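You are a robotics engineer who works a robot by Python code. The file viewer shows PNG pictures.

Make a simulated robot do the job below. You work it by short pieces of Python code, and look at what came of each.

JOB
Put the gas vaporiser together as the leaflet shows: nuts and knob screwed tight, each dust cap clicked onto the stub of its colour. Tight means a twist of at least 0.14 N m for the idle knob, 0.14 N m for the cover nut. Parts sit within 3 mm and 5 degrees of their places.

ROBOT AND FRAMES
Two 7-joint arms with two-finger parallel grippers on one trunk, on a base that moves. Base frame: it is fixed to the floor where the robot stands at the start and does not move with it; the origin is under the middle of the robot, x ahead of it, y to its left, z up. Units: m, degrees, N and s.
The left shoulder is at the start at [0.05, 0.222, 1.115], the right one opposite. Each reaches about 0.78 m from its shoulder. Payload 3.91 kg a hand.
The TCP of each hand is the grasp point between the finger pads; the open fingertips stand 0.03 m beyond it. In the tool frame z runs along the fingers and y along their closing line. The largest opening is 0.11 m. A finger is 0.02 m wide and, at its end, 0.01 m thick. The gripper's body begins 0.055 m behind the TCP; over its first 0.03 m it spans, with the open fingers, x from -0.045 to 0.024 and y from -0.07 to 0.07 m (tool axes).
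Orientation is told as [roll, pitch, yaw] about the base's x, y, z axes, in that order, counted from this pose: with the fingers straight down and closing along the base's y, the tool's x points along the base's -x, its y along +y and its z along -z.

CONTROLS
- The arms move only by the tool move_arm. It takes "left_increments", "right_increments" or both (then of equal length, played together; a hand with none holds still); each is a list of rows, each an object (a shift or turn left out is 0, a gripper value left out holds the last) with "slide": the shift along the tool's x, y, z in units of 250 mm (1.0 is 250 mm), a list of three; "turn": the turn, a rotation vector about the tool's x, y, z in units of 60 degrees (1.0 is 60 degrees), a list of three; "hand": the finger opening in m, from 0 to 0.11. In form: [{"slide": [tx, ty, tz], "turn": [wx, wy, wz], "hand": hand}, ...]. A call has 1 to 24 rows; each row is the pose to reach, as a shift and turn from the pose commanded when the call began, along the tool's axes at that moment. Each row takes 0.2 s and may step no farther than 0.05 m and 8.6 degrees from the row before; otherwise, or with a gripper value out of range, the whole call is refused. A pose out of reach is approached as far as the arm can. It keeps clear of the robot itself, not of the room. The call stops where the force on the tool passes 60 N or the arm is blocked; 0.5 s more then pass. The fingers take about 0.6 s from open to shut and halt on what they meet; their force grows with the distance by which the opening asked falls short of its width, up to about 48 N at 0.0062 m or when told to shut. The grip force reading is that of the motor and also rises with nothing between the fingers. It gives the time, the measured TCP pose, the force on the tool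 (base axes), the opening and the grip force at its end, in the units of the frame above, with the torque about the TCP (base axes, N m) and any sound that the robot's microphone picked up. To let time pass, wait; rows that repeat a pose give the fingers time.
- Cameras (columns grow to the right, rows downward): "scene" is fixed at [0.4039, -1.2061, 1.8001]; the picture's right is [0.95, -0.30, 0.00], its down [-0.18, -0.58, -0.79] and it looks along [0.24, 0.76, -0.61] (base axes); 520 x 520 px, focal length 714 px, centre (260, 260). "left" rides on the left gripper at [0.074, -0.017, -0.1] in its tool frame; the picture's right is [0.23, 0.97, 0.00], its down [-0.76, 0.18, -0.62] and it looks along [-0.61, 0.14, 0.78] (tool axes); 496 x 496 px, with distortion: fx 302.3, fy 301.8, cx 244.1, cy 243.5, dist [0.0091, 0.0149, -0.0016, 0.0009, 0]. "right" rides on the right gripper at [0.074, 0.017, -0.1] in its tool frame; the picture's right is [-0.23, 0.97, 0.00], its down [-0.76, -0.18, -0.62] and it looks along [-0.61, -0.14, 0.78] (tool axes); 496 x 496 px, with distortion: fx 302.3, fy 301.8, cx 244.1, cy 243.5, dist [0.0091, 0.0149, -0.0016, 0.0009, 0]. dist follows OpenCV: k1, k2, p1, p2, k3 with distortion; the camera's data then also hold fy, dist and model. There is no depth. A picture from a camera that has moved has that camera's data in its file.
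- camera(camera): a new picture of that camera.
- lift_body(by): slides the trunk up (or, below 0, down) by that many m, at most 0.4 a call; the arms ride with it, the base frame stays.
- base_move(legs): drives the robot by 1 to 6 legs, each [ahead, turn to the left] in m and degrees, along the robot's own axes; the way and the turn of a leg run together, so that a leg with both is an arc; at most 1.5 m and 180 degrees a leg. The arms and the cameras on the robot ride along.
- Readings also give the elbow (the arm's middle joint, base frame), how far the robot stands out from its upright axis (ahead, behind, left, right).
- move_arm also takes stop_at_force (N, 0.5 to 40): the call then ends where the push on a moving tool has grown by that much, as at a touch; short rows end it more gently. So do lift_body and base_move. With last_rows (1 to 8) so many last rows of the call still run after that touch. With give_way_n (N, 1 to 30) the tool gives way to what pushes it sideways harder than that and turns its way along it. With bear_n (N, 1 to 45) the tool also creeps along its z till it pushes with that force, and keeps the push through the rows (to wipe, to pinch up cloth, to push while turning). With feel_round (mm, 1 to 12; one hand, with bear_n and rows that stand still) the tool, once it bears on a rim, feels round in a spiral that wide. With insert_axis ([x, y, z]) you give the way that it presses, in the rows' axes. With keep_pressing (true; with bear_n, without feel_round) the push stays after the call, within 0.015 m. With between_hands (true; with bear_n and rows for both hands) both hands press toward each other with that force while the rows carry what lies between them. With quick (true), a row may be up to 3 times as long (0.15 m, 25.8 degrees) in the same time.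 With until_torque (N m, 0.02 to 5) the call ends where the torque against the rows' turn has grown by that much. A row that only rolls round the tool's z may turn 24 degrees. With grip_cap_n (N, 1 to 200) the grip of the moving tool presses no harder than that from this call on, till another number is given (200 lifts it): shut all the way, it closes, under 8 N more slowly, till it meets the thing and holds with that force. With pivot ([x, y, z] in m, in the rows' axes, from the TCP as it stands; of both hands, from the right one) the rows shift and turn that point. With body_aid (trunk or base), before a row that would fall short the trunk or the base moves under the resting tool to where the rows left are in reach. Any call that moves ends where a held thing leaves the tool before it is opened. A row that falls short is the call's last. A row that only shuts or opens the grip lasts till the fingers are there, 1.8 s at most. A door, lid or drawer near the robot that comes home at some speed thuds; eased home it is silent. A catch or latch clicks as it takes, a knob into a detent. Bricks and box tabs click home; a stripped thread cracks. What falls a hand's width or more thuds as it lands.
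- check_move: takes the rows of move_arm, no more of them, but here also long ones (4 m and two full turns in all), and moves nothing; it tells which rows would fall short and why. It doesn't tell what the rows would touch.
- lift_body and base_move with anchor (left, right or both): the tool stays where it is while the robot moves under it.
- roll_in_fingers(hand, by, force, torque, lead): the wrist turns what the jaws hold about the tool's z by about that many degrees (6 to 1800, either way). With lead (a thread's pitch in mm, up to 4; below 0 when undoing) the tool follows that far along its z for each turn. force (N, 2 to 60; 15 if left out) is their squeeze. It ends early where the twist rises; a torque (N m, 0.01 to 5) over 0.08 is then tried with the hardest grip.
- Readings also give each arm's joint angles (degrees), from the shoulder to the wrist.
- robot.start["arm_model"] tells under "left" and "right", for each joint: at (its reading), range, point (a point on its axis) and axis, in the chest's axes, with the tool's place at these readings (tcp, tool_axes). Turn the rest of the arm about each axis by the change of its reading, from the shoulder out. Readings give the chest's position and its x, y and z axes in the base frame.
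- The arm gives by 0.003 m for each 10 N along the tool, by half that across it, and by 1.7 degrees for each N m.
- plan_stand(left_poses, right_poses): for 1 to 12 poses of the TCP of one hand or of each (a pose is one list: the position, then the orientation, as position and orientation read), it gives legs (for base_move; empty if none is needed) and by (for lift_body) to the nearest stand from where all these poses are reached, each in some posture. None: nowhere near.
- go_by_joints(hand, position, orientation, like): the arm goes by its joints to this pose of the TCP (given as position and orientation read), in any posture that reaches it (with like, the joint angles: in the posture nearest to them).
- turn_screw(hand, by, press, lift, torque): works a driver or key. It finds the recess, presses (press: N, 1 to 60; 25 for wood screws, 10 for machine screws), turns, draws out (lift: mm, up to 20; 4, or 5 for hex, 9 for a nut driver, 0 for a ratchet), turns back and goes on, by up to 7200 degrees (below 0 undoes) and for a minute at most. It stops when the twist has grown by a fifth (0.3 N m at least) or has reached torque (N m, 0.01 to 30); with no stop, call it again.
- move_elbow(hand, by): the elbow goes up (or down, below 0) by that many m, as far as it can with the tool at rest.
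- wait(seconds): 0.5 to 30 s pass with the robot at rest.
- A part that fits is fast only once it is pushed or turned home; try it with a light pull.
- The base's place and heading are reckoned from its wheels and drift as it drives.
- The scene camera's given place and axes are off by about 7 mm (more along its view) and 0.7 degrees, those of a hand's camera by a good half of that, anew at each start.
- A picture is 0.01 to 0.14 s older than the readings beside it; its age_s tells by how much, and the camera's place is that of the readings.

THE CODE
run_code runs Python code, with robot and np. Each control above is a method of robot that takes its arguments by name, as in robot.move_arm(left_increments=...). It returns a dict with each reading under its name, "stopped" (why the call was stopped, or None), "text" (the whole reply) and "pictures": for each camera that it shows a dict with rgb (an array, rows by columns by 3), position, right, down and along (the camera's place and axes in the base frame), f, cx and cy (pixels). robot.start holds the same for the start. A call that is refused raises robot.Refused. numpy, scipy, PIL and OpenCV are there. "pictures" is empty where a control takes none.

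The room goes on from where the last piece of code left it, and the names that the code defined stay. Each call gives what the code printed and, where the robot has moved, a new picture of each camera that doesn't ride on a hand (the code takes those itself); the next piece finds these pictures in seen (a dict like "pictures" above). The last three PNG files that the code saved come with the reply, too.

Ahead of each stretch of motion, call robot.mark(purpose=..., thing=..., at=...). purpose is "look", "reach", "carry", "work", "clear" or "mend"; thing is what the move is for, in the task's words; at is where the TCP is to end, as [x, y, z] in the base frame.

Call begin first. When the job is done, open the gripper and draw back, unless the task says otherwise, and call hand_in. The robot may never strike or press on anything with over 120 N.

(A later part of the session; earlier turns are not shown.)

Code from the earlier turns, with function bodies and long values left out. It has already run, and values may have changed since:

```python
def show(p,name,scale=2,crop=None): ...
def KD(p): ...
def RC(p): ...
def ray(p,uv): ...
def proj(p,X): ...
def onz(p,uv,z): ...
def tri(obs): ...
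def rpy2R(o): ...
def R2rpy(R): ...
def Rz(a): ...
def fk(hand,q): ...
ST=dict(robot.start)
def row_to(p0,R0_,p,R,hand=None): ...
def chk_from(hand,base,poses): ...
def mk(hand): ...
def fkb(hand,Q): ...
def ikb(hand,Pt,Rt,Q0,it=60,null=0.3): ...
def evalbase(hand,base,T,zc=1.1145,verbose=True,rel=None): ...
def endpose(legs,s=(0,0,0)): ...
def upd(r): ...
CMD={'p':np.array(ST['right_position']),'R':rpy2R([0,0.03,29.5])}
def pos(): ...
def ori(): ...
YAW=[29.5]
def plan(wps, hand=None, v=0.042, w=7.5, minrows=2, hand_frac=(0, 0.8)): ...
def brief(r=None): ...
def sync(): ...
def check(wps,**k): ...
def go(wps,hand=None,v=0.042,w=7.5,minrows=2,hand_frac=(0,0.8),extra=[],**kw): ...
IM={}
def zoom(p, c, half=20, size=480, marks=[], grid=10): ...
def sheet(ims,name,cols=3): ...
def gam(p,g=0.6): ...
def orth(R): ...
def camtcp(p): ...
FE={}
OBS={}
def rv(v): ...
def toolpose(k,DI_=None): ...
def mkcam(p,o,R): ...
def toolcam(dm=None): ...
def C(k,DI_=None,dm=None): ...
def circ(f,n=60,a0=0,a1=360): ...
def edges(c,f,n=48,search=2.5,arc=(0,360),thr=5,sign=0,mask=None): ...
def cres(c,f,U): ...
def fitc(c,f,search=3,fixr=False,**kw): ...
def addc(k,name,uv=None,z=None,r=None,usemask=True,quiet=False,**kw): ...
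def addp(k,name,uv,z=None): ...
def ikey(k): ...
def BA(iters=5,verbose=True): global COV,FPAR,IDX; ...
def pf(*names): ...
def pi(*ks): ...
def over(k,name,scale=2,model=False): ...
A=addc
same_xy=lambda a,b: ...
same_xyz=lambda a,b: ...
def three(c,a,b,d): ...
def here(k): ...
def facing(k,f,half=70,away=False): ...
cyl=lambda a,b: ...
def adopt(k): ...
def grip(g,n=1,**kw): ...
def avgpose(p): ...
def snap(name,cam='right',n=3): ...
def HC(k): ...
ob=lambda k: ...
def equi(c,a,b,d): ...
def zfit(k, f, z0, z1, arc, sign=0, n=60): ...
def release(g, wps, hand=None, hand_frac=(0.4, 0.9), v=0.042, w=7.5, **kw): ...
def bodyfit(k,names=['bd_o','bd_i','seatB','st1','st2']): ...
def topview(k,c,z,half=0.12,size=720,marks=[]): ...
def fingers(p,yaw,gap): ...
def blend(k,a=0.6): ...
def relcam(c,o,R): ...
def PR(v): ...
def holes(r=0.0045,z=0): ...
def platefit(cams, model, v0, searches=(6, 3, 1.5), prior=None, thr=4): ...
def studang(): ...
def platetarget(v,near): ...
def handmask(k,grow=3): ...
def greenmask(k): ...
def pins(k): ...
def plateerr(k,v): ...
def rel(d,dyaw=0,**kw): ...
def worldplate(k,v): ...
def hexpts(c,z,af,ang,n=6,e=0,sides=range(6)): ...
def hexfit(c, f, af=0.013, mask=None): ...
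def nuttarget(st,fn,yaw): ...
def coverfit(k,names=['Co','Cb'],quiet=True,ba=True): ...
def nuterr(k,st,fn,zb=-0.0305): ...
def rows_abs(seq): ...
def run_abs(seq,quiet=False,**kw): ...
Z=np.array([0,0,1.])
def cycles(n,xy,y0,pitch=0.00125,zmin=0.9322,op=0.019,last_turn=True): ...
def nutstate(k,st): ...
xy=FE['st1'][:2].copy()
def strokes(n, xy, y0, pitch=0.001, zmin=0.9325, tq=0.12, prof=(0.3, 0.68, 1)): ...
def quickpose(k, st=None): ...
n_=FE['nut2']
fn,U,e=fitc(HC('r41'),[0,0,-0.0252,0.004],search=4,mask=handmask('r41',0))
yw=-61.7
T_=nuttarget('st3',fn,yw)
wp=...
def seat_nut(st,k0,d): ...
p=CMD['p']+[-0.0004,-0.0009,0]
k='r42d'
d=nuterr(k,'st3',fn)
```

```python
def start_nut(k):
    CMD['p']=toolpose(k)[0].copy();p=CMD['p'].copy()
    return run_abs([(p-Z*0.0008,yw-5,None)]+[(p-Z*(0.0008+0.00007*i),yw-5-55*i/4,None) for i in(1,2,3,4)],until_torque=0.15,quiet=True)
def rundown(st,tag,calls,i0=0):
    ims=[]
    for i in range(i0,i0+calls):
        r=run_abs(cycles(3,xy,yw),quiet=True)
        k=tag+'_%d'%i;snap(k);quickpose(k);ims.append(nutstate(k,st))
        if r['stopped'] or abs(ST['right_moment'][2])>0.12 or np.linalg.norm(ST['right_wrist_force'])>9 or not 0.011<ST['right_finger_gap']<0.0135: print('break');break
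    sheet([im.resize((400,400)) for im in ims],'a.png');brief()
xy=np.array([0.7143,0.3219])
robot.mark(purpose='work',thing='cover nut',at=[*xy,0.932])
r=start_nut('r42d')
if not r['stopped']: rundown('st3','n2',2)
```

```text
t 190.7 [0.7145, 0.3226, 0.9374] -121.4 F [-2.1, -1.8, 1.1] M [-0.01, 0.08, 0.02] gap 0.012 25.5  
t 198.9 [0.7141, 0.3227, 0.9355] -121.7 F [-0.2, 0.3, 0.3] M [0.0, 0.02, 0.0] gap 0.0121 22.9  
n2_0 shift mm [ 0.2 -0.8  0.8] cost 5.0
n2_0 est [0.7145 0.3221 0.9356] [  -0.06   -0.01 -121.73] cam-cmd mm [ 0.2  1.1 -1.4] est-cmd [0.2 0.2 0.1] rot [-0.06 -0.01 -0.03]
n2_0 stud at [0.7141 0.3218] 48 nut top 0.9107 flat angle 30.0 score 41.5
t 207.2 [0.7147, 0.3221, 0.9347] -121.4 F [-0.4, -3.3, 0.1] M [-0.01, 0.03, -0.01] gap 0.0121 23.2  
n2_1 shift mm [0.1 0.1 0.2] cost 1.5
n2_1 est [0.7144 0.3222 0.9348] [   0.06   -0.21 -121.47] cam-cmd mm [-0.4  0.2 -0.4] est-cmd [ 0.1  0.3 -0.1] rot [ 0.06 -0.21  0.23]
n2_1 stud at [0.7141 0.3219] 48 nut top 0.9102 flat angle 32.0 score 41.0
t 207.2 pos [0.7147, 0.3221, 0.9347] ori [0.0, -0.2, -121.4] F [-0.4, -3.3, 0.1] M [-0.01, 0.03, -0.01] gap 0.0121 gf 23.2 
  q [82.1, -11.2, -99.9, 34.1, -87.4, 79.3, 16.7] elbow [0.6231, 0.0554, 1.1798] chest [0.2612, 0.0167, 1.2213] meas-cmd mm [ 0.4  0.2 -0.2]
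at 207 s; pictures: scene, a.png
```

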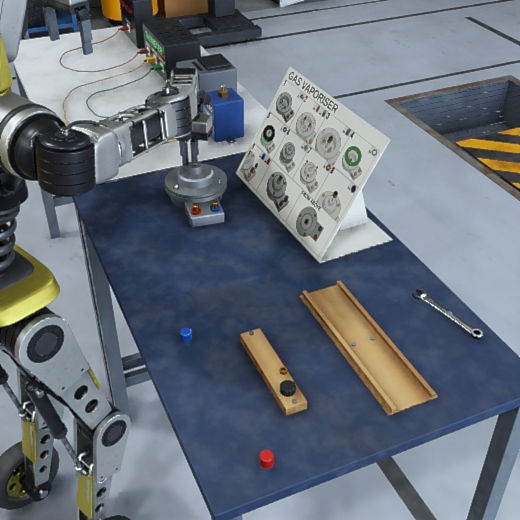

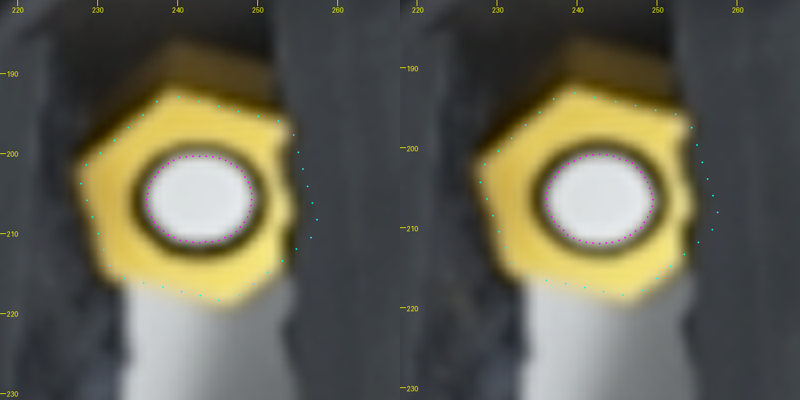

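```python
rundown('st3','n2',4,2)
```

```text
t 215.0 [0.7152, 0.3222, 0.9344] -121.6 F [0.5, 3.0, -0.2] M [0.07, 0.02, 0.02] gap 0.0121 25.1  
n2_2 shift mm [-0.4  0.1 -0.1] cost 1.6
n2_2 est [0.7146 0.3223 0.9348] [  -0.25    0.17 -121.61] cam-cmd mm [0.6 0.4 1. ] est-cmd [0.3 0.4 0.5] rot [-0.25  0.17  0.09]
n2_2 stud at [0.7141 0.322 ] 48 nut top 0.9098 flat angle 32.0 score 41.2
t 223.1 [0.7143, 0.3224, 0.9346] -121.7 F [0.0, 1.0, 0.2] M [-0.03, 0.01, 0.03] gap 0.0121 23.2  
n2_3 shift mm [-0.1 -0.2 -0.3] cost 2.3
n2_3 est [0.7146 0.3222 0.9338] [  -0.28    0.12 -121.7 ] cam-cmd mm [ 0.7  0.6 -0. ] est-cmd [0.3 0.3 0.1] rot [-0.28  0.12  0.  ]
n2_3 stud at [0.7142 0.3221] 48 nut top 0.9093 flat angle 30.0 score 42.0
t 231.2 [0.7142, 0.3224, 0.9349] -122.0 F [0.1, 1.6, 0.4] M [0.0, 0.05, 0.01] gap 0.0121 21.9  
n2_4 shift mm [-0.  -0.3 -0.4] cost 3.3
n2_4 est [0.7146 0.3221 0.9339] [  -0.21    0.13 -121.94] cam-cmd mm [0.6 0.4 0.9] est-cmd [0.3 0.2 0.9] rot [-0.21  0.13 -0.24]
n2_4 stud at [0.7142 0.3221] 48 nut top 0.9085 flat angle 30.0 score 41.3
t 239.2 [0.7151, 0.3228, 0.933] -121.7 F [0.5, 0.2, 0.5] M [-0.05, -0.01, 0.02] gap 0.0121 22.6  
n2_5 shift mm [-0.1  0.   0.2] cost 1.3
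n2_5 est [0.7147 0.3221 0.9326] [  -0.11    0.19 -121.77] cam-cmd mm [ 0.3 -0.5 -0.5] est-cmd [0.4 0.2 0.2] rot [-0.11  0.19 -0.07]
n2_5 stud at [0.7144 0.3219] 48 nut top 0.9078 flat angle 30.0 score 40.1
t 239.2 pos [0.7151, 0.3228, 0.933] ori [-0.1, 0.2, -121.7] F [0.5, 0.2, 0.5] M [-0.05, -0.01, 0.02] gap 0.0121 gf 22.6 
  q [82.1, -10.9, -101.1, 34.8, -86.5, 78.0, 17.3] elbow [0.6243, 0.0525, 1.1823] chest [0.2609, 0.0159, 1.2241] meas-cmd mm [0.8 0.9 0.6]
at 239 s; pictures: scene, a.png
```

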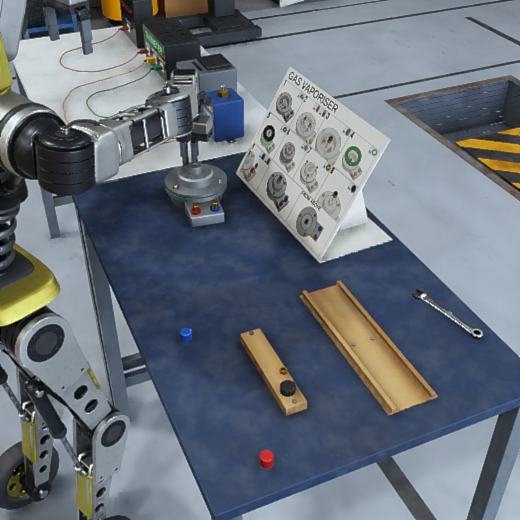

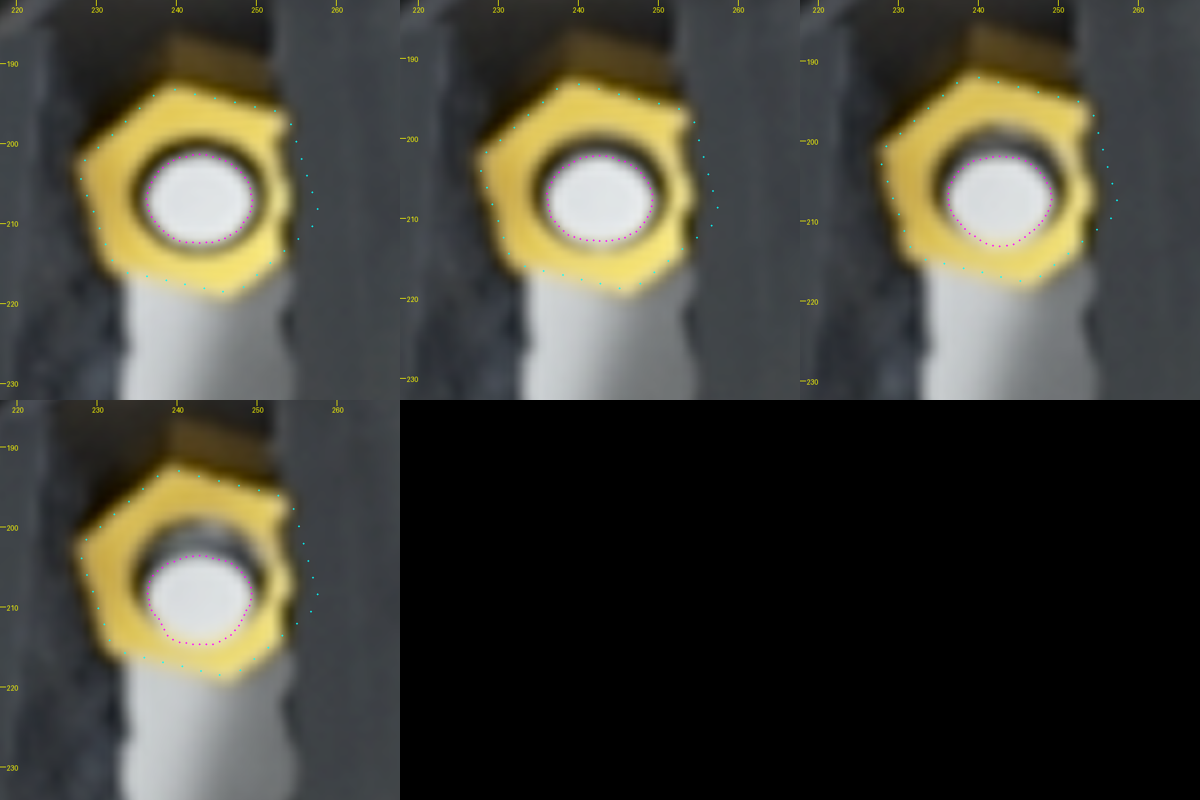

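```python
def finish_nut(st,tag):
    r=strokes(3,xy,yw,pitch=0.00125,zmin=0.9316,tq=0.13)
    n=3
    while not r['stopped'] and abs(ST['right_moment'][2])<0.2 and n<9:
        r=strokes(1,xy,yw,pitch=0.00125,zmin=0.9316,tq=0.15,prof=(0.2,0.4,0.6,0.8,1) if n<5 else tuple(np.linspace(0.1,1,10)));n+=1
    k=tag+'_f';snap(k);quickpose(k);sheet([nutstate(k,st)],'a.png');print('strokes',n);return r
def snug(k,st,lim=0.225):
    CMD['p']=toolpose(k)[0].copy();p=CMD['p'].copy();last=0
    for i in range(7):
        y=YAW[0];s=4 if i==0 else 2
        r=run_abs(([(p,y,0.0)] if i==0 else [])+[(p,y-s/2,None),(p,y-s,None)],quiet=True,grip_cap_n=45,until_torque=0.4)
        m=ST['right_moment'][2]
        if r['stopped'] or m>0.27 or (m+last)/2>=lim-0.01: break
        last=m
    k=k+'s';snap(k);quickpose(k);sheet([nutstate(k,st)],'a.png')
r=finish_nut('st3','n2')
if r['stopped'] and 'torque' in r['stopped']: snug('n2_f','st3')
```

```text
t 241.4 [0.7152, 0.3227, 0.9331] -61.4 F [-0.1, 0.3, 0.5] M [0.0, 0.02, -0.01] gap 0.0121 25.8  
t 247.2 [0.7148, 0.3223, 0.9326] -121.5 F [-1.3, -3.4, -0.2] M [-0.04, 0.03, 0.03] gap 0.0121 24.7  
t 249.5 [0.7154, 0.3225, 0.933] -61.5 F [-1.2, -0.1, 0.1] M [-0.06, 0.05, -0.04] gap 0.0121 26.2  
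t 250.9 [0.715, 0.3226, 0.9328] -121.7 F [-1.6, -2.8, 0.2] M [-0.05, 0.06, 0.01] gap 0.0121 26.1  
t 253.1 [0.7151, 0.3232, 0.933] -61.6 F [0.2, 1.0, -0.1] M [0.01, -0.05, 0.0] gap 0.0123 24.9  
t 254.5 [0.7154, 0.3229, 0.9328] -121.6 F [0.8, 0.1, 2.4] M [0.03, -0.04, 0.1] gap 0.0123 24.7  
t 256.6 [0.7147, 0.3228, 0.932] -61.6 F [1.4, 1.6, 0.1] M [0.08, 0.02, 0.08] gap 0.0123 24.2  
t 257.8 [0.7148, 0.3225, 0.932] -73.4 F [-0.9, -0.9, 1.5] M [0.04, 0.0, 0.04] gap 0.0123 24.3 stopped in row 3 (right hand): the torque grew by the amount asked; the commanded pose is now the measured one 
n2_f shift mm [-0.9 -0.8  0.2] cost 5.5
n2_f est [0.7144 0.3221 0.9314] [  0.13   0.1  -73.41] cam-cmd mm [ 1.4  1.4 -1.2] est-cmd [ 0.1  0.2 -0.2] rot [ 0.13  0.1  -0.01]
n2_f stud at [0.7143 0.3219] 20 nut top 0.9072 flat angle 18.0 score 9.4
strokes 6
t 258.7 [0.7148, 0.3225, 0.932] -77.0 F [0.5, -0.1, -0.8] M [0.03, 0.04, 0.24] gap 0.0119 47.9  
t 259.2 [0.7149, 0.3225, 0.932] -78.7 F [0.1, 0.6, -0.3] M [-0.01, 0.02, 0.27] gap 0.0119 47.9  
n2_fs shift mm [0.3 0.1 0. ] cost 2.5
n2_fs est [0.7147 0.322  0.9315] [  0.01   0.17 -78.69] cam-cmd mm [-0.4 -0.8 -0.6] est-cmd [ 0.4 -0.   0. ] rot [0.01 0.17 0.71]
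n2_fs stud at [0.7146 0.3219] 18 nut top 0.9073 flat angle 16.0 score 8.6
at 259 s; pictures: scene, a.png
```

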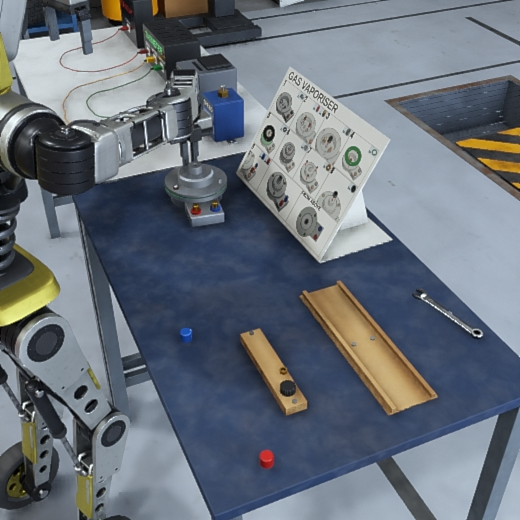

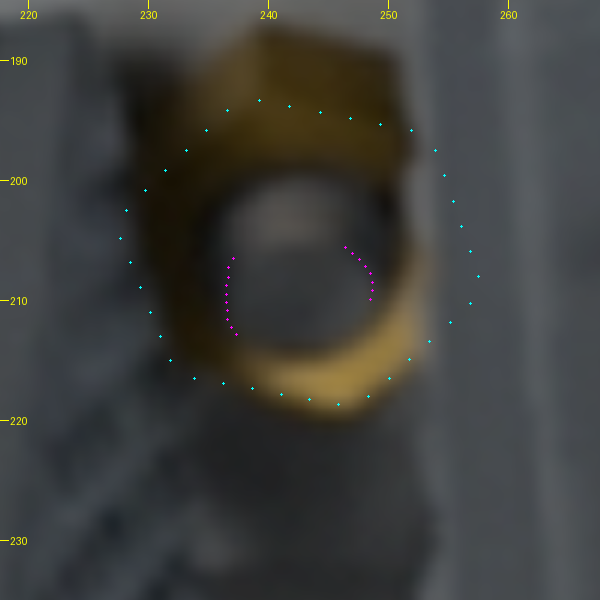

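```python
p=CMD['p'].copy();y=YAW[0]+0.2;n_=FE['nut3'];CMD['R']=rpy2R([0,0.05,y]);YAW[0]=y
wp=[[p[0],p[1],0.972,y],[0.714,0.285,0.996,y+2],[0.714,0.15,0.995,-68],[0.713,-0.15,0.965,-53],[0.7125,-0.355,0.937,-43],[n_[0],n_[1],0.92,-42]]
check(wp)
robot.mark(purpose='reach',thing='cover nut',at=[n_[0],n_[1],0.897])
r=release(0.019,wp,hand=0.024,hand_frac=(0.4,0.9))
snap('r43')
A('r43','nut3',search=3);A('r43','red',search=3)
BA(3);pf('nut3','red');here('r43');print(hexfit(C('r43'),FE['nut3']));show(IM['r43'],'right.png')
```

```text
20 every row is in reach
t 264.1 pos [0.7097, -0.3764, 0.9207] ori [0.3, 0.1, -42.3] F [0.3, 0.4, 0.9] M [-0.02, 0.0, 0.02] gap 0.024 gf 0.1 
  q [88.5, 116.0, -111.2, 105.2, -95.3, 67.8, -118.3] elbow [0.4514, -0.4469, 1.219] chest [0.2609, 0.016, 1.224] meas-cmd mm [-2.6  2.2  0.7]
  stopped: None ["right joints allow a turn about the tool's z of: [290.0, -50.0]"]
r43 nut3 [ 0.7141 -0.3787  0.8721  0.0041] 48 0.07
r43 red [ 0.6284 -0.5394  0.8669  0.0113] 48 0.25
cost 636.8 mount [-0.05  0.76 -0.66  0.07  0.16 -0.02] +- [0.22 0.14 0.75 0.03 0.04 0.04] fingers [0.0096 0.0299 0.0008]
bad: []
nut3     [ 0.7127 -0.3784  0.8727  0.0041] +- [0.25 0.29 0.83 0.03]
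red      [ 0.6276 -0.539   0.8671  0.0112] +- [0.37 0.4  0.82 0.05]
r43 est [ 0.7089 -0.3768  0.9198] [  0.35   0.12 -42.22] cam-cmd mm [-2.2  1.6 -0.2] est-cmd [-3.4  1.7 -0.2] rot [ 0.35  0.12 -0.22]
(46.0, 0.0133, 28.6, 23.1)
at 264 s; pictures: scene, right.png
```

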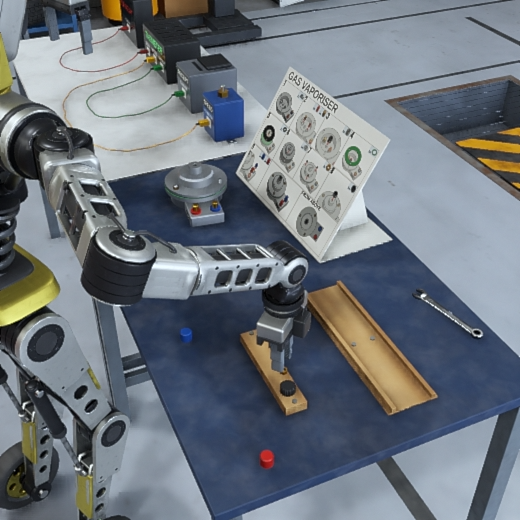

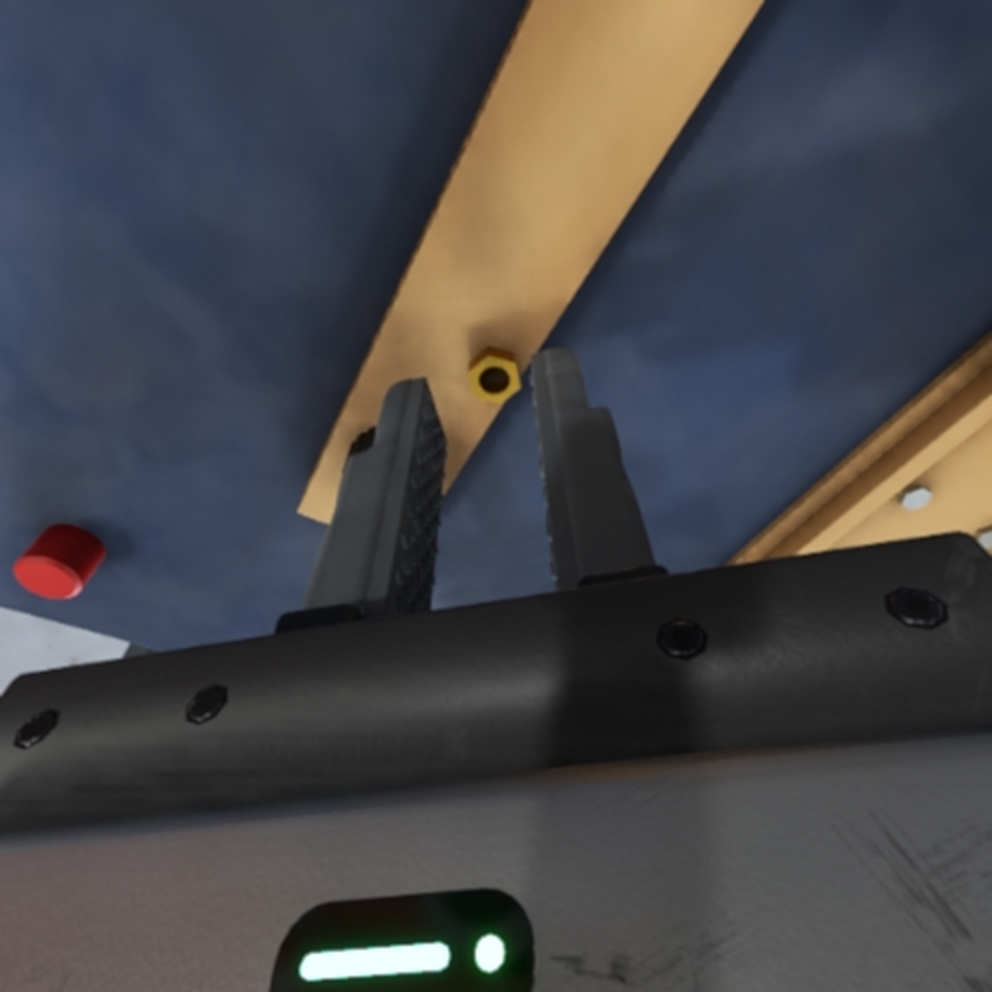

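```python
blend('r43',0.8);n_=FE['nut3'];YAW[0]=-42.18;CMD['R']=rpy2R([0.12,0.05,YAW[0]])
r=go([[n_[0],n_[1],0.908,-43],[n_[0],n_[1],0.8978,-43]],v=0.015,extra=[None,0.0],grip_cap_n=25)
snap('r44');t,_=here('r44')
fn,U,e=fitc(HC('r44'),[0,0,-0.0252,0.004],search=4,mask=handmask('r44',0));print(fn,len(U),e)
yw=-1.7;T_=nuttarget('st2',fn,yw);p=CMD['p']
wp=[[p[0],p[1]+0.004,0.927,-43],[0.73,-0.26,0.965,-34],[0.762,0.09,0.977,-9],[0.767,0.205,0.974,-2],[T_[0],T_[1],0.962,yw],[T_[0],T_[1],0.948,yw]]
check(wp+[[T_[0],T_[1],0.931,yw],[T_[0],T_[1],0.931,yw-60]])
if 0.011<ST['right_finger_gap']<0.0135 and abs(fn[0])<0.002:
    robot.mark(purpose='carry',thing='cover nut',at=[T_[0],T_[1],0.937])
    r=go(wp,extra=[None])
    snap('r45');coverfit('r45');here('r45');show(IM['r45'],'right.png');d=nuterr('r45','st2',fn)
    sheet([zoom(IM['r45'],(243,196),30,700,marks=[proj(C('r45'),circ([*FE['st2'][:2],z,r_],30)) for z,r_ in[(0.9005,0.004),(0.9103,0.003)]])],'a.png')
```

```text
r43 est [ 0.7089 -0.3768  0.9198] [  0.35   0.12 -42.22] cam-cmd mm [-2.2  1.6 -0.2] est-cmd [-3.4  1.7 -0.2] rot [ 0.35  0.12 -0.22]
t 266.0 pos [0.7134, -0.3779, 0.8972] ori [0.3, 0.0, -43.2] F [-0.1, -0.6, 0.8] M [-0.01, 0.01, -0.02] gap 0.0123 gf 22.9 
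  q [87.8, 113.3, -115.2, 102.4, -95.2, 63.0, -117.3] elbow [0.465, -0.4474, 1.2201] chest [0.2609, 0.0159, 1.224] meas-cmd mm [ 0.7  0.5 -0.6]
  stopped: None ['left_mean force: [0.04, 0.07, -0.12]', 'right_mean force: [-0.24, -0.16, -0.05]', "right joints allow a turn about the tool's z of: [290.0, -50.0]"]
r44 est [ 0.7135 -0.3784  0.8973] [  0.3    0.01 -43.17] cam-cmd mm [ 1.  -0.5 -0.4] est-cmd [ 0.9 -0.  -0.5] rot [ 0.3   0.01 -0.17]
[ 0.0004 -0.0002 -0.0252  0.0042] 38 0.08714481005678165
26 every row is in reach
t 270.3 pos [0.7658, 0.2268, 0.9461] ori [0.2, 0.1, -1.5] F [-0.4, 0.3, 0.3] M [0.0, 0.0, -0.03] gap 0.0123 gf 22.8 
  q [84.5, 12.5, -98.6, 61.7, -90.2, 78.8, -99.3] elbow [0.6927, -0.0472, 1.1958] chest [0.2609, 0.0159, 1.2239] meas-cmd mm [ 0.7 -0.8 -1.9]
  stopped: None ["right joints allow a turn about the tool's z of: [270.0, -70.0]"]
cost 646.3 mount [ 0.08  0.79 -0.85  0.07  0.16 -0.02] +- [0.2  0.13 0.74 0.03 0.04 0.04] fingers [0.0096 0.0299 0.0009]
bad: []
r45 est [0.765  0.2259 0.9465] [ 0.1   0.01 -1.59] cam-cmd mm [ 1.  -2.6 -1.3] est-cmd [-0.1 -1.7 -1.5] rot [0.1  0.01 0.11]
held - target mm [-0.18 -1.71  5.15]
at 270 s; pictures: scene, right.png, a.png
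```

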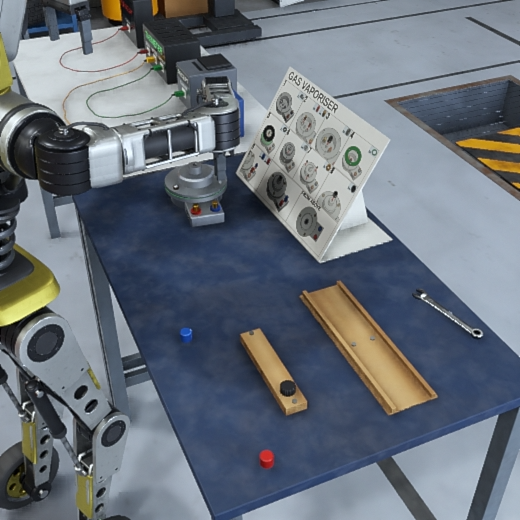

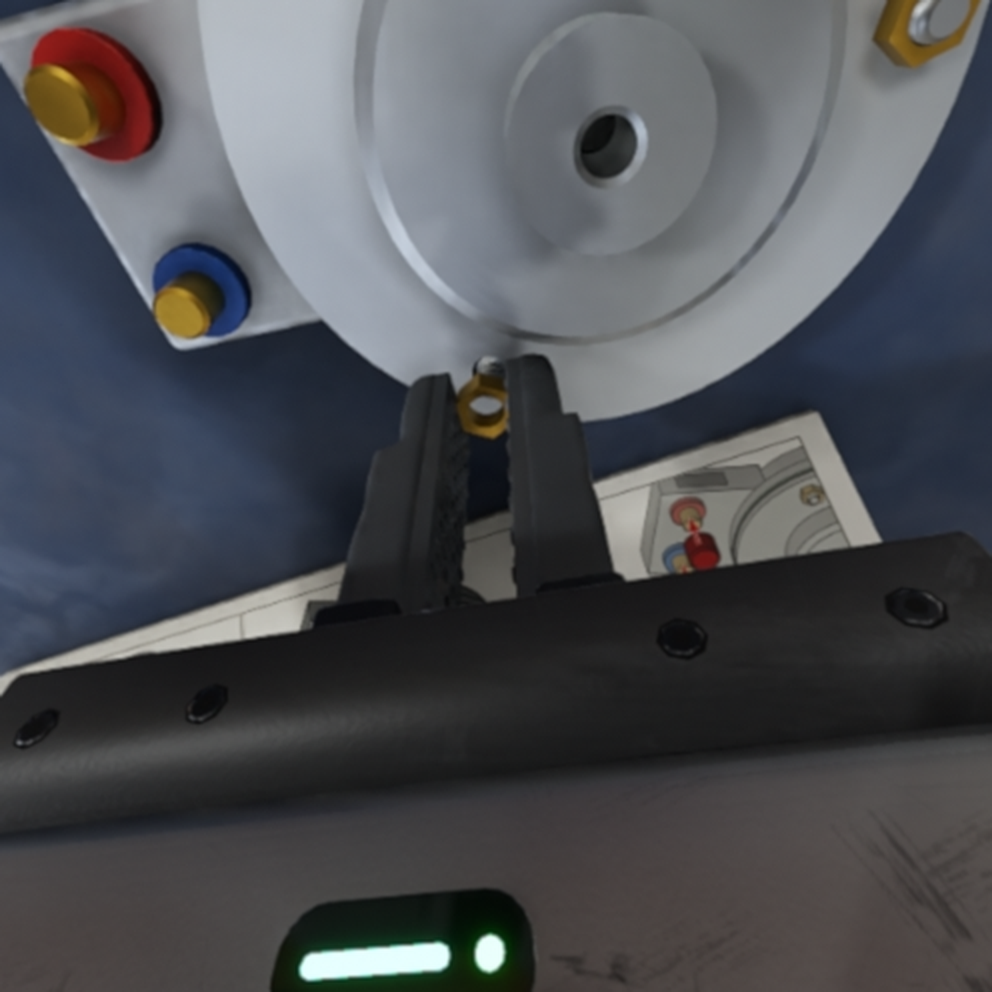

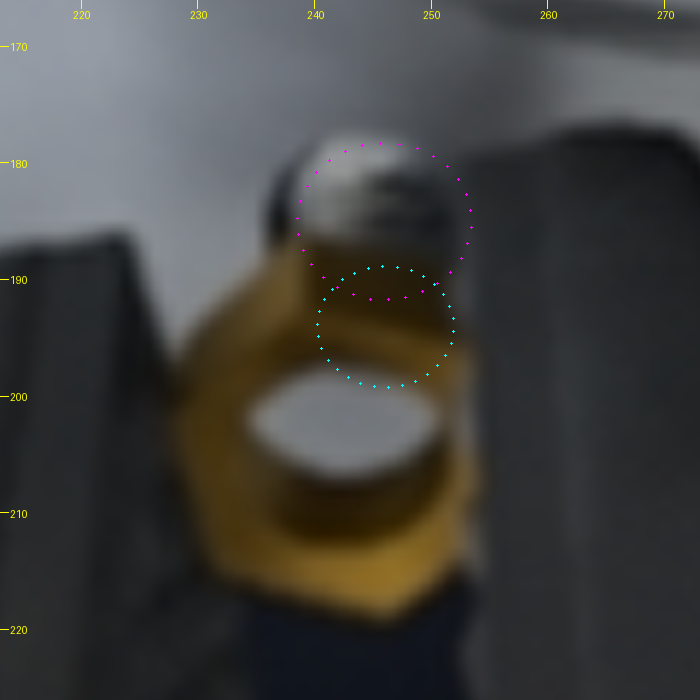

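```python
for k in [kk for kk in OBS if kk[1] in('stubR','stubB') and kk[0]=='r36']: del OBS[k]
ST_IMS=[zoom(IM['r45'],(42,48),45),zoom(IM['r45'],(98,147),35),zoom(IM['r36'],(356,220),30),zoom(IM['r36'],(428,172),35)]
sheet(ST_IMS,'b.png',2)
fn,U,e=fitc(HC('r44'),[0,0,-0.0246,0.004],search=2,mask=handmask('r44',0));print(fn);d=nuterr('r45','st2',fn)
d[1]+=0.0003
k=seat_nut('st2','r45',d)
```

```text
[ 0.0001 -0.0001 -0.0246  0.0042]
held - target mm [-0.55 -1.61  5.15]
t 271.2 pos [0.766, 0.2268, 0.9446] ori [0.1, 0.1, -1.5] F [-1.1, -1.0, 0.7] M [-0.03, 0.03, 0.03] gap 0.0123 gf 22.6 
  q [84.2, 11.9, -98.6, 60.7, -90.2, 78.7, -99.7] elbow [0.6907, -0.0438, 1.1931] chest [0.2609, 0.0159, 1.2239] meas-cmd mm [ 0.4 -1.9  1.1]
  stopped: None ["right joints allow a turn about the tool's z of: [270.0, -70.0]"]
r45b shift mm [-0.7  0.1 -0.2] cost 8.0
r45b est [0.7653 0.228  0.9442] [ 0.06  0.04 -1.63] cam-cmd mm [0.5 0.3 0.7] est-cmd [-0.3 -0.7  0.7] rot [0.06 0.04 0.07]
held - target mm [-0.26  0.4   2.87]
t 273.1 pos [0.767, 0.2284, 0.9368] ori [0.1, 0.1, -1.5] F [-0.8, 0.2, 0.5] M [-0.01, -0.01, -0.01] gap 0.0123 gf 23.2 
  q [83.5, 11.8, -98.8, 60.1, -90.5, 78.0, -100.0] elbow [0.6912, -0.0424, 1.1861] chest [0.2608, 0.016, 1.2239] meas-cmd mm [ 1.3 -0.   4.8]
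  stopped: stopped in row 7 (right hand): the force on the tool changed by as much as was asked; the commanded pose now lies on the row's line, as far along as the tool got ["right joints allow a turn about the tool's z of: [270.0, -70.0]", "stopped in row 7 (right hand): the force on the tool changed by as much as was asked; the commanded pose now lies on the row's line, as far along as the tool got"]
r45c shift mm [-0.7 -0.4 -0.1] cost 9.0
r45c est [0.7656 0.2275 0.9367] [ 0.08  0.12 -1.6 ] cam-cmd mm [-1.4 -0.9  0. ] est-cmd [-1.4 -0.9 -0.1] rot [0.08 0.12 0.1 ]
held - target mm [ 0.   -0.06 -4.64]
r45c stud at [0.7654 0.2274] 48 nut top 0.9118 flat angle 30.0 score 18.1
at 273 s; pictures: scene, b.png, a.png
```

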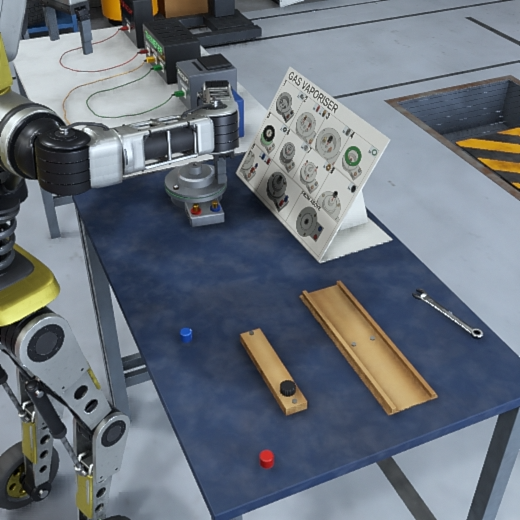

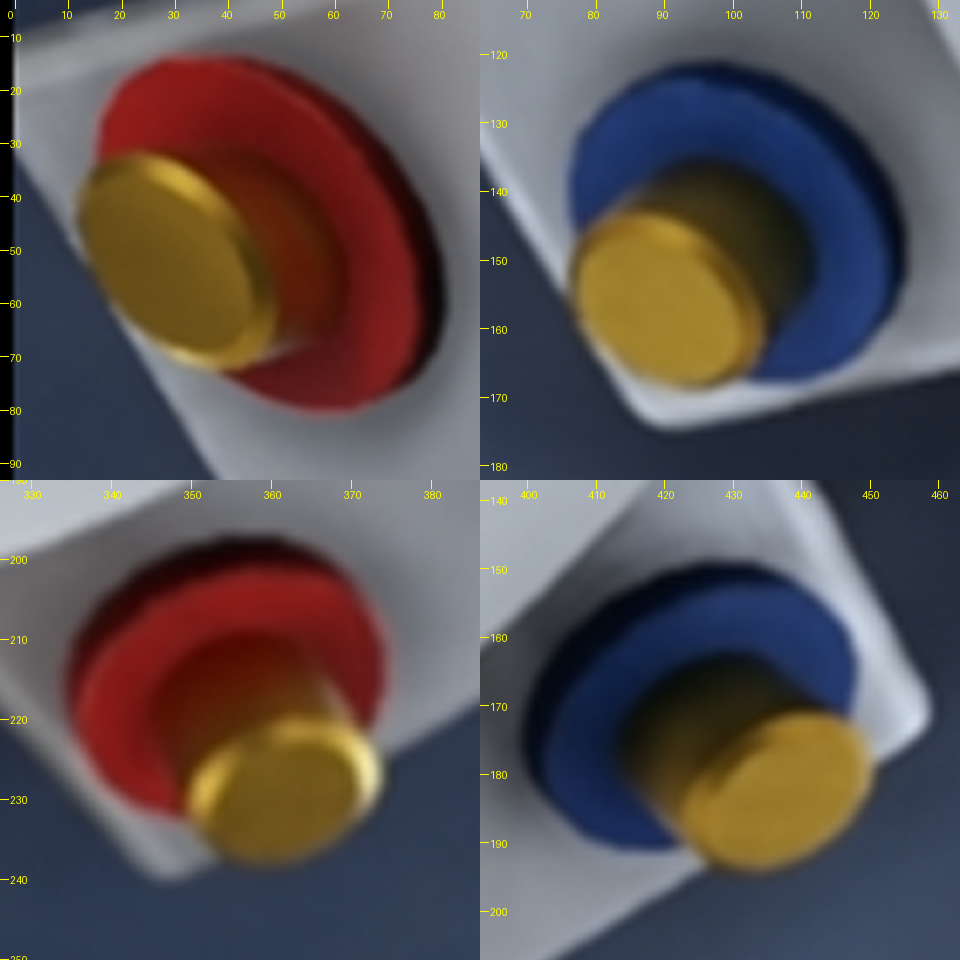

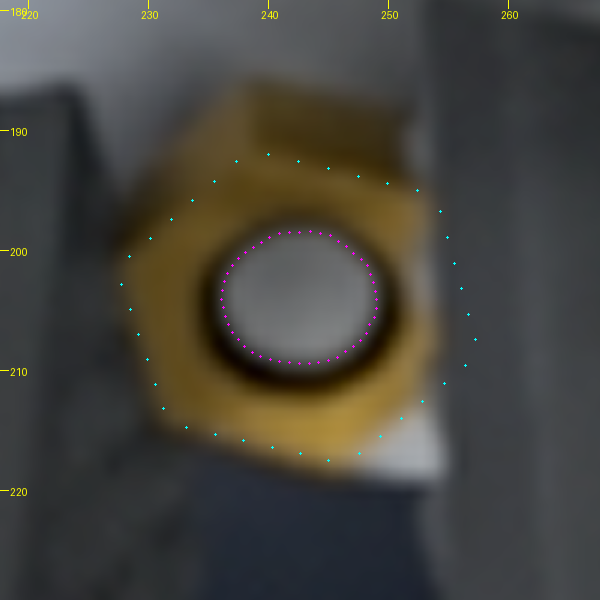

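```python
xy=np.array([0.7655,0.2274])
robot.mark(purpose='work',thing='cover nut',at=[*xy,0.932])
r=start_nut('r45c')
if not r['stopped']: rundown('st2','n3',6)
```

```text
t 274.4 [0.7669, 0.2282, 0.9366] -62.0 F [-3.4, -0.6, 2.4] M [0.04, 0.08, 0.02] gap 0.0123 22.8  
t 282.7 [0.7664, 0.2266, 0.9346] -62.0 F [-1.8, -2.8, -0.3] M [-0.12, 0.03, 0.05] gap 0.0123 25.5  
n3_0 shift mm [-0.7 -0.1 -0.4] cost 11.0
n3_0 est [0.7657 0.2259 0.9345] [ -0.07  -0.08 -62.  ] cam-cmd mm [ 0.9 -2.   0.2] est-cmd [ 0.2 -1.5 -0.5] rot [-0.07 -0.08 -0.3 ]
n3_0 stud at [0.7649 0.227 ] 48 nut top 0.9108 flat angle 30.0 score 18.3
t 291.0 [0.7655, 0.2267, 0.9338] -61.8 F [-2.7, -2.5, 0.5] M [0.0, 0.08, 0.01] gap 0.0123 22.3  
n3_1 shift mm [-0.2  0.2 -0.1] cost 7.6
n3_1 est [0.7656 0.2266 0.9341] [ -0.28  -0.32 -61.86] cam-cmd mm [ 0.7 -1.4  0.2] est-cmd [ 0.1 -0.8 -0.3] rot [-0.28 -0.32 -0.16]
n3_1 stud at [0.765  0.2273] 48 nut top 0.9103 flat angle 28.0 score 18.6
t 299.4 [0.7653, 0.2272, 0.9334] -61.6 F [-1.9, -2.7, 0.1] M [-0.02, 0.03, 0.01] gap 0.0123 24.3  
n3_2 shift mm [-0.7 -0.4 -0.1] cost 9.6
n3_2 est [0.7654 0.2269 0.9337] [ -0.2   -0.13 -61.65] cam-cmd mm [ 1.4 -0.1  0.4] est-cmd [-0.1 -0.5 -0.1] rot [-0.2  -0.13  0.05]
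n3_2 stud at [0.765  0.2273] 48 nut top 0.9098 flat angle 30.0 score 17.1
t 307.7 [0.7659, 0.228, 0.9344] -61.7 F [-1.8, -1.6, -0.6] M [0.0, 0.02, 0.01] gap 0.0123 25.2  
n3_3 shift mm [-0.3 -1.5 -0.7] cost 17.3
n3_3 est [0.7656 0.2268 0.9329] [ -0.31  -0.07 -61.76] cam-cmd mm [ 0.3  1.2 -0.3] est-cmd [ 0.1 -0.6 -0.2] rot [-0.31 -0.07 -0.06]
n3_3 stud at [0.765  0.2274] 48 nut top 0.9091 flat angle 30.0 score 15.8
t 315.7 [0.7658, 0.2278, 0.9343] -61.7 F [-2.5, -1.8, -0.1] M [-0.05, 0.0, 0.02] gap 0.0123 25.2  
n3_4 shift mm [-0.7 -0.8 -0.4] cost 11.5
n3_4 est [0.7653 0.2266 0.9329] [ -0.07   0.04 -61.69] cam-cmd mm [ 0.8 -0.5 -0.2] est-cmd [-0.2 -0.8  0.4] rot [-0.07  0.04  0.01]
n3_4 stud at [0.7649 0.2272] 48 nut top 0.9086 flat angle 30.0 score 15.5
t 324.0 [0.766, 0.2273, 0.931] -61.8 F [-1.2, -3.6, -0.4] M [-0.03, 0.07, 0.03] gap 0.0123 21.5  
n3_5 shift mm [-0.  -0.7 -0.1] cost 13.2
n3_5 est [0.7657 0.2261 0.9316] [ -0.19  -0.33 -61.77] cam-cmd mm [ 0.  -1.   0.1] est-cmd [ 0.2 -1.3 -0.6] rot [-0.19 -0.33 -0.07]
n3_5 stud at [0.7649 0.2272] 48 nut top 0.908 flat angle 28.0 score 15.0
t 324.0 pos [0.766, 0.2273, 0.931] ori [-0.2, -0.4, -61.8] F [-1.2, -3.6, -0.4] M [-0.03, 0.07, 0.03] gap 0.0123 gf 21.5 
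  q [82.6, 11.6, -98.3, 59.5, -91.3, 78.2, -40.2] elbow [0.69, -0.0442, 1.1843] chest [0.2607, 0.0167, 1.2242] meas-cmd mm [ 0.5 -0.1 -1.2]
at 324 s; pictures: scene, a.png
```

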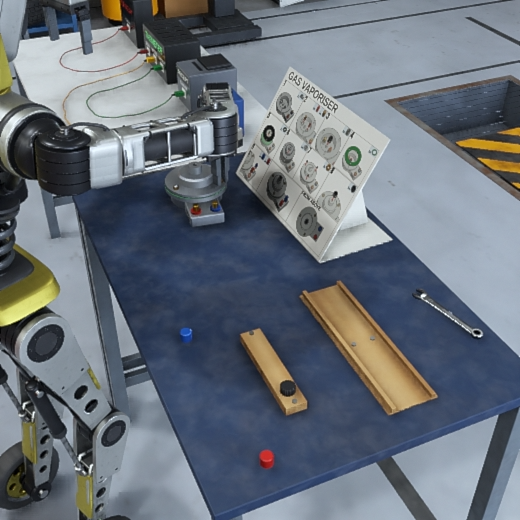

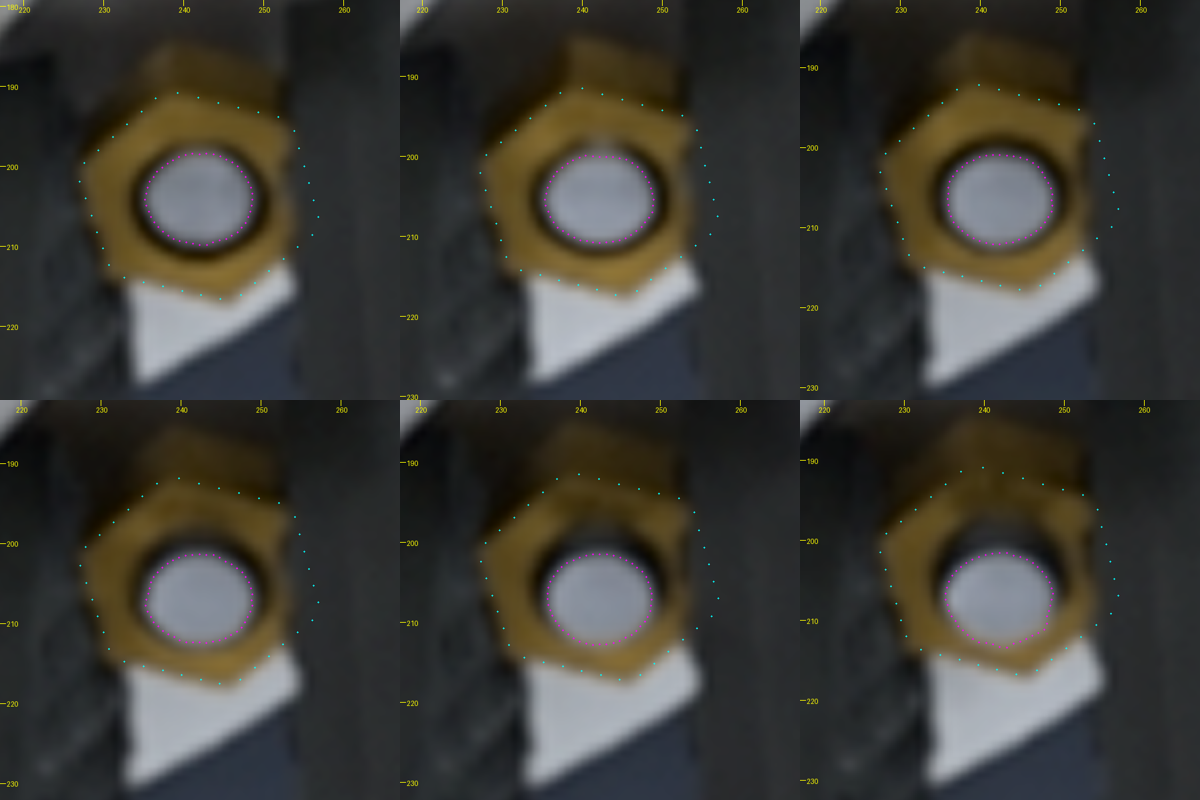

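```python
xy=xy+[-0.0004,-0.0001];CMD['p'][2]-=0.0003
r=finish_nut('st2','n3')
if r['stopped'] and 'torque' in r['stopped']: snug('n3_f','st2')
```

```text
t 326.1 [0.7674, 0.2281, 0.9317] -1.6 F [0.8, -0.2, 0.5] M [-0.02, -0.01, 0.02] gap 0.0123 24.6  
t 332.5 [0.7659, 0.2276, 0.932] -61.5 F [0.2, 0.0, 0.7] M [-0.01, -0.03, 0.01] gap 0.0123 23.0  
t 334.7 [0.7658, 0.2277, 0.932] -1.8 F [-0.3, 0.3, 0.3] M [-0.01, 0.03, -0.01] gap 0.0123 24.9  
t 336.1 [0.7658, 0.2276, 0.932] -61.6 F [-0.8, 0.0, -0.4] M [0.01, -0.07, 0.06] gap 0.0123 25.5  
t 338.7 [0.7645, 0.2276, 0.9332] -1.4 F [1.1, 0.3, -0.6] M [0.02, 0.0, 0.0] gap 0.0123 25.4  
t 340.1 [0.7645, 0.2275, 0.933] -61.6 F [-2.9, 0.5, -0.5] M [-0.04, 0.0, 0.09] gap 0.0123 25.5  
t 342.0 [0.7646, 0.2276, 0.9333] -1.6 F [0.2, 0.0, -0.4] M [-0.03, 0.02, 0.01] gap 0.0123 25.5  
t 343.0 [0.7648, 0.2276, 0.9333] -9.8 F [-0.6, -1.5, 0.4] M [0.11, 0.07, -0.14] gap 0.0123 25.4 stopped in row 3 (right hand): the torque grew by the amount asked; the commanded pose is now the measured one 
n3_f shift mm [-0.1 -0.5 -0.4] cost 9.4
n3_f est [0.7654 0.2273 0.9323] [-0.01 -0.2  -9.82] cam-cmd mm [1.1 0.7 0.5] est-cmd [ 0.3 -0.   0.7] rot [-0.01 -0.2  -0.02]
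n3_f stud at [0.7652 0.2272] 35 nut top 0.9071 flat angle 18.0 score 12.1
strokes 6
t 343.9 [0.7647, 0.2275, 0.9333] -13.1 F [0.0, -0.2, -0.2] M [0.08, -0.06, 0.2] gap 0.0122 48.4  
t 344.5 [0.7647, 0.2275, 0.9333] -15.2 F [0.6, 0.5, -0.6] M [-0.01, -0.08, 0.21] gap 0.0122 48.4  
t 345.0 [0.7647, 0.2275, 0.9333] -17.0 F [0.3, -0.6, 0.9] M [0.05, -0.01, 0.24] gap 0.0122 47.8  
n3_fs shift mm [-0.3 -0.7 -0.3] cost 8.8
n3_fs est [0.7653 0.2272 0.9323] [  0.16  -0.19 -17.05] cam-cmd mm [ 1.1  1.  -0.4] est-cmd [-0.1 -0.1 -0. ] rot [ 0.16 -0.19  0.75]
n3_fs stud at [0.7651 0.2272] 38 nut top 0.9073 flat angle 14.0 score 12.5
at 345 s; pictures: scene, a.png
```

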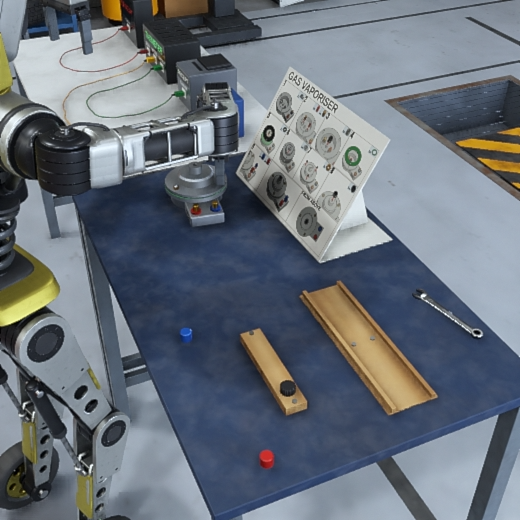

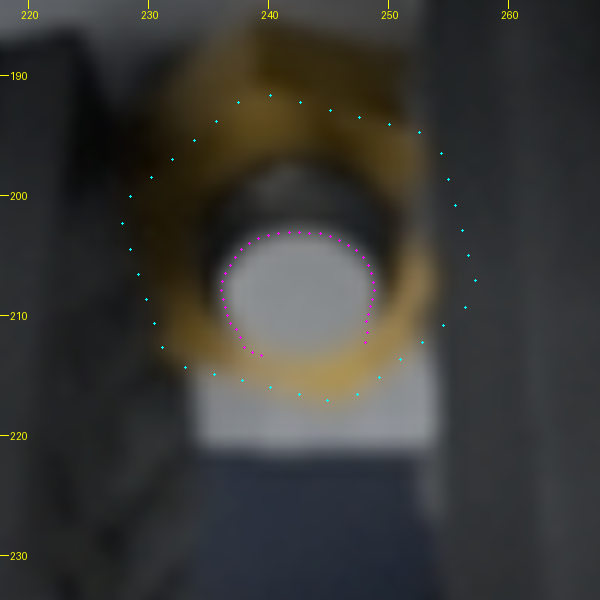

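```python
X,e=tri([(C('r3'),(175.5,159.5)),(C('s1'),(287.6,385.6))]);print(X,e);FE['knob']=np.r_[X,0.0135]
p=CMD['p'].copy();y=YAW[0]+0.25;n_=FE['knob'];CMD['R']=rpy2R([0.1,-0.05,y]);YAW[0]=y
wp=[[p[0],p[1],0.96,y],[0.767,0.16,0.977,y-1],[0.745,-0.15,0.968,-22],[0.71,-0.39,0.95,-25],[n_[0],n_[1],0.932,-25]]
check(wp)
robot.mark(purpose='reach',thing='idle knob',at=[n_[0],n_[1],0.90])
r=release(0.019,wp,hand=0.046,hand_frac=(0.3,0.9))
snap('r46');here('r46');show(IM['r46'],'right.png')
sheet([zoom(gam(IM['r46']),(243,175),40,700,marks=[proj(C('r46'),circ(FE['knob']))]),zoom(snap('l46','left'),(85,145),60,700)],'a.png')
```

```text
[ 0.7052 -0.4226  0.8811] [array([-0.2, -0.1]), array([0.1, 0. ])]
19 every row is in reach
t 350.0 pos [0.7046, -0.4225, 0.933] ori [-0.1, -0.1, -25.0] F [0.0, 0.7, -0.2] M [0.01, 0.02, 0.02] gap 0.0462 gf 0.0 
  q [88.4, 119.4, -108.3, 99.6, -92.7, 70.5, -144.8] elbow [0.4338, -0.4507, 1.2196] chest [0.2623, 0.0164, 1.2245] meas-cmd mm [-0.6  0.1  1. ]
  stopped: None ["right joints allow a turn about the tool's z of: [320.0, -20.0]"]
r46 est [ 0.705  -0.4224  0.9335] [ -0.1   -0.13 -25.04] cam-cmd mm [0.2 0.4 2. ] est-cmd [-0.2  0.3  1.5] rot [-0.1  -0.13 -0.04]
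at 350 s; pictures: scene, right.png, a.png
```

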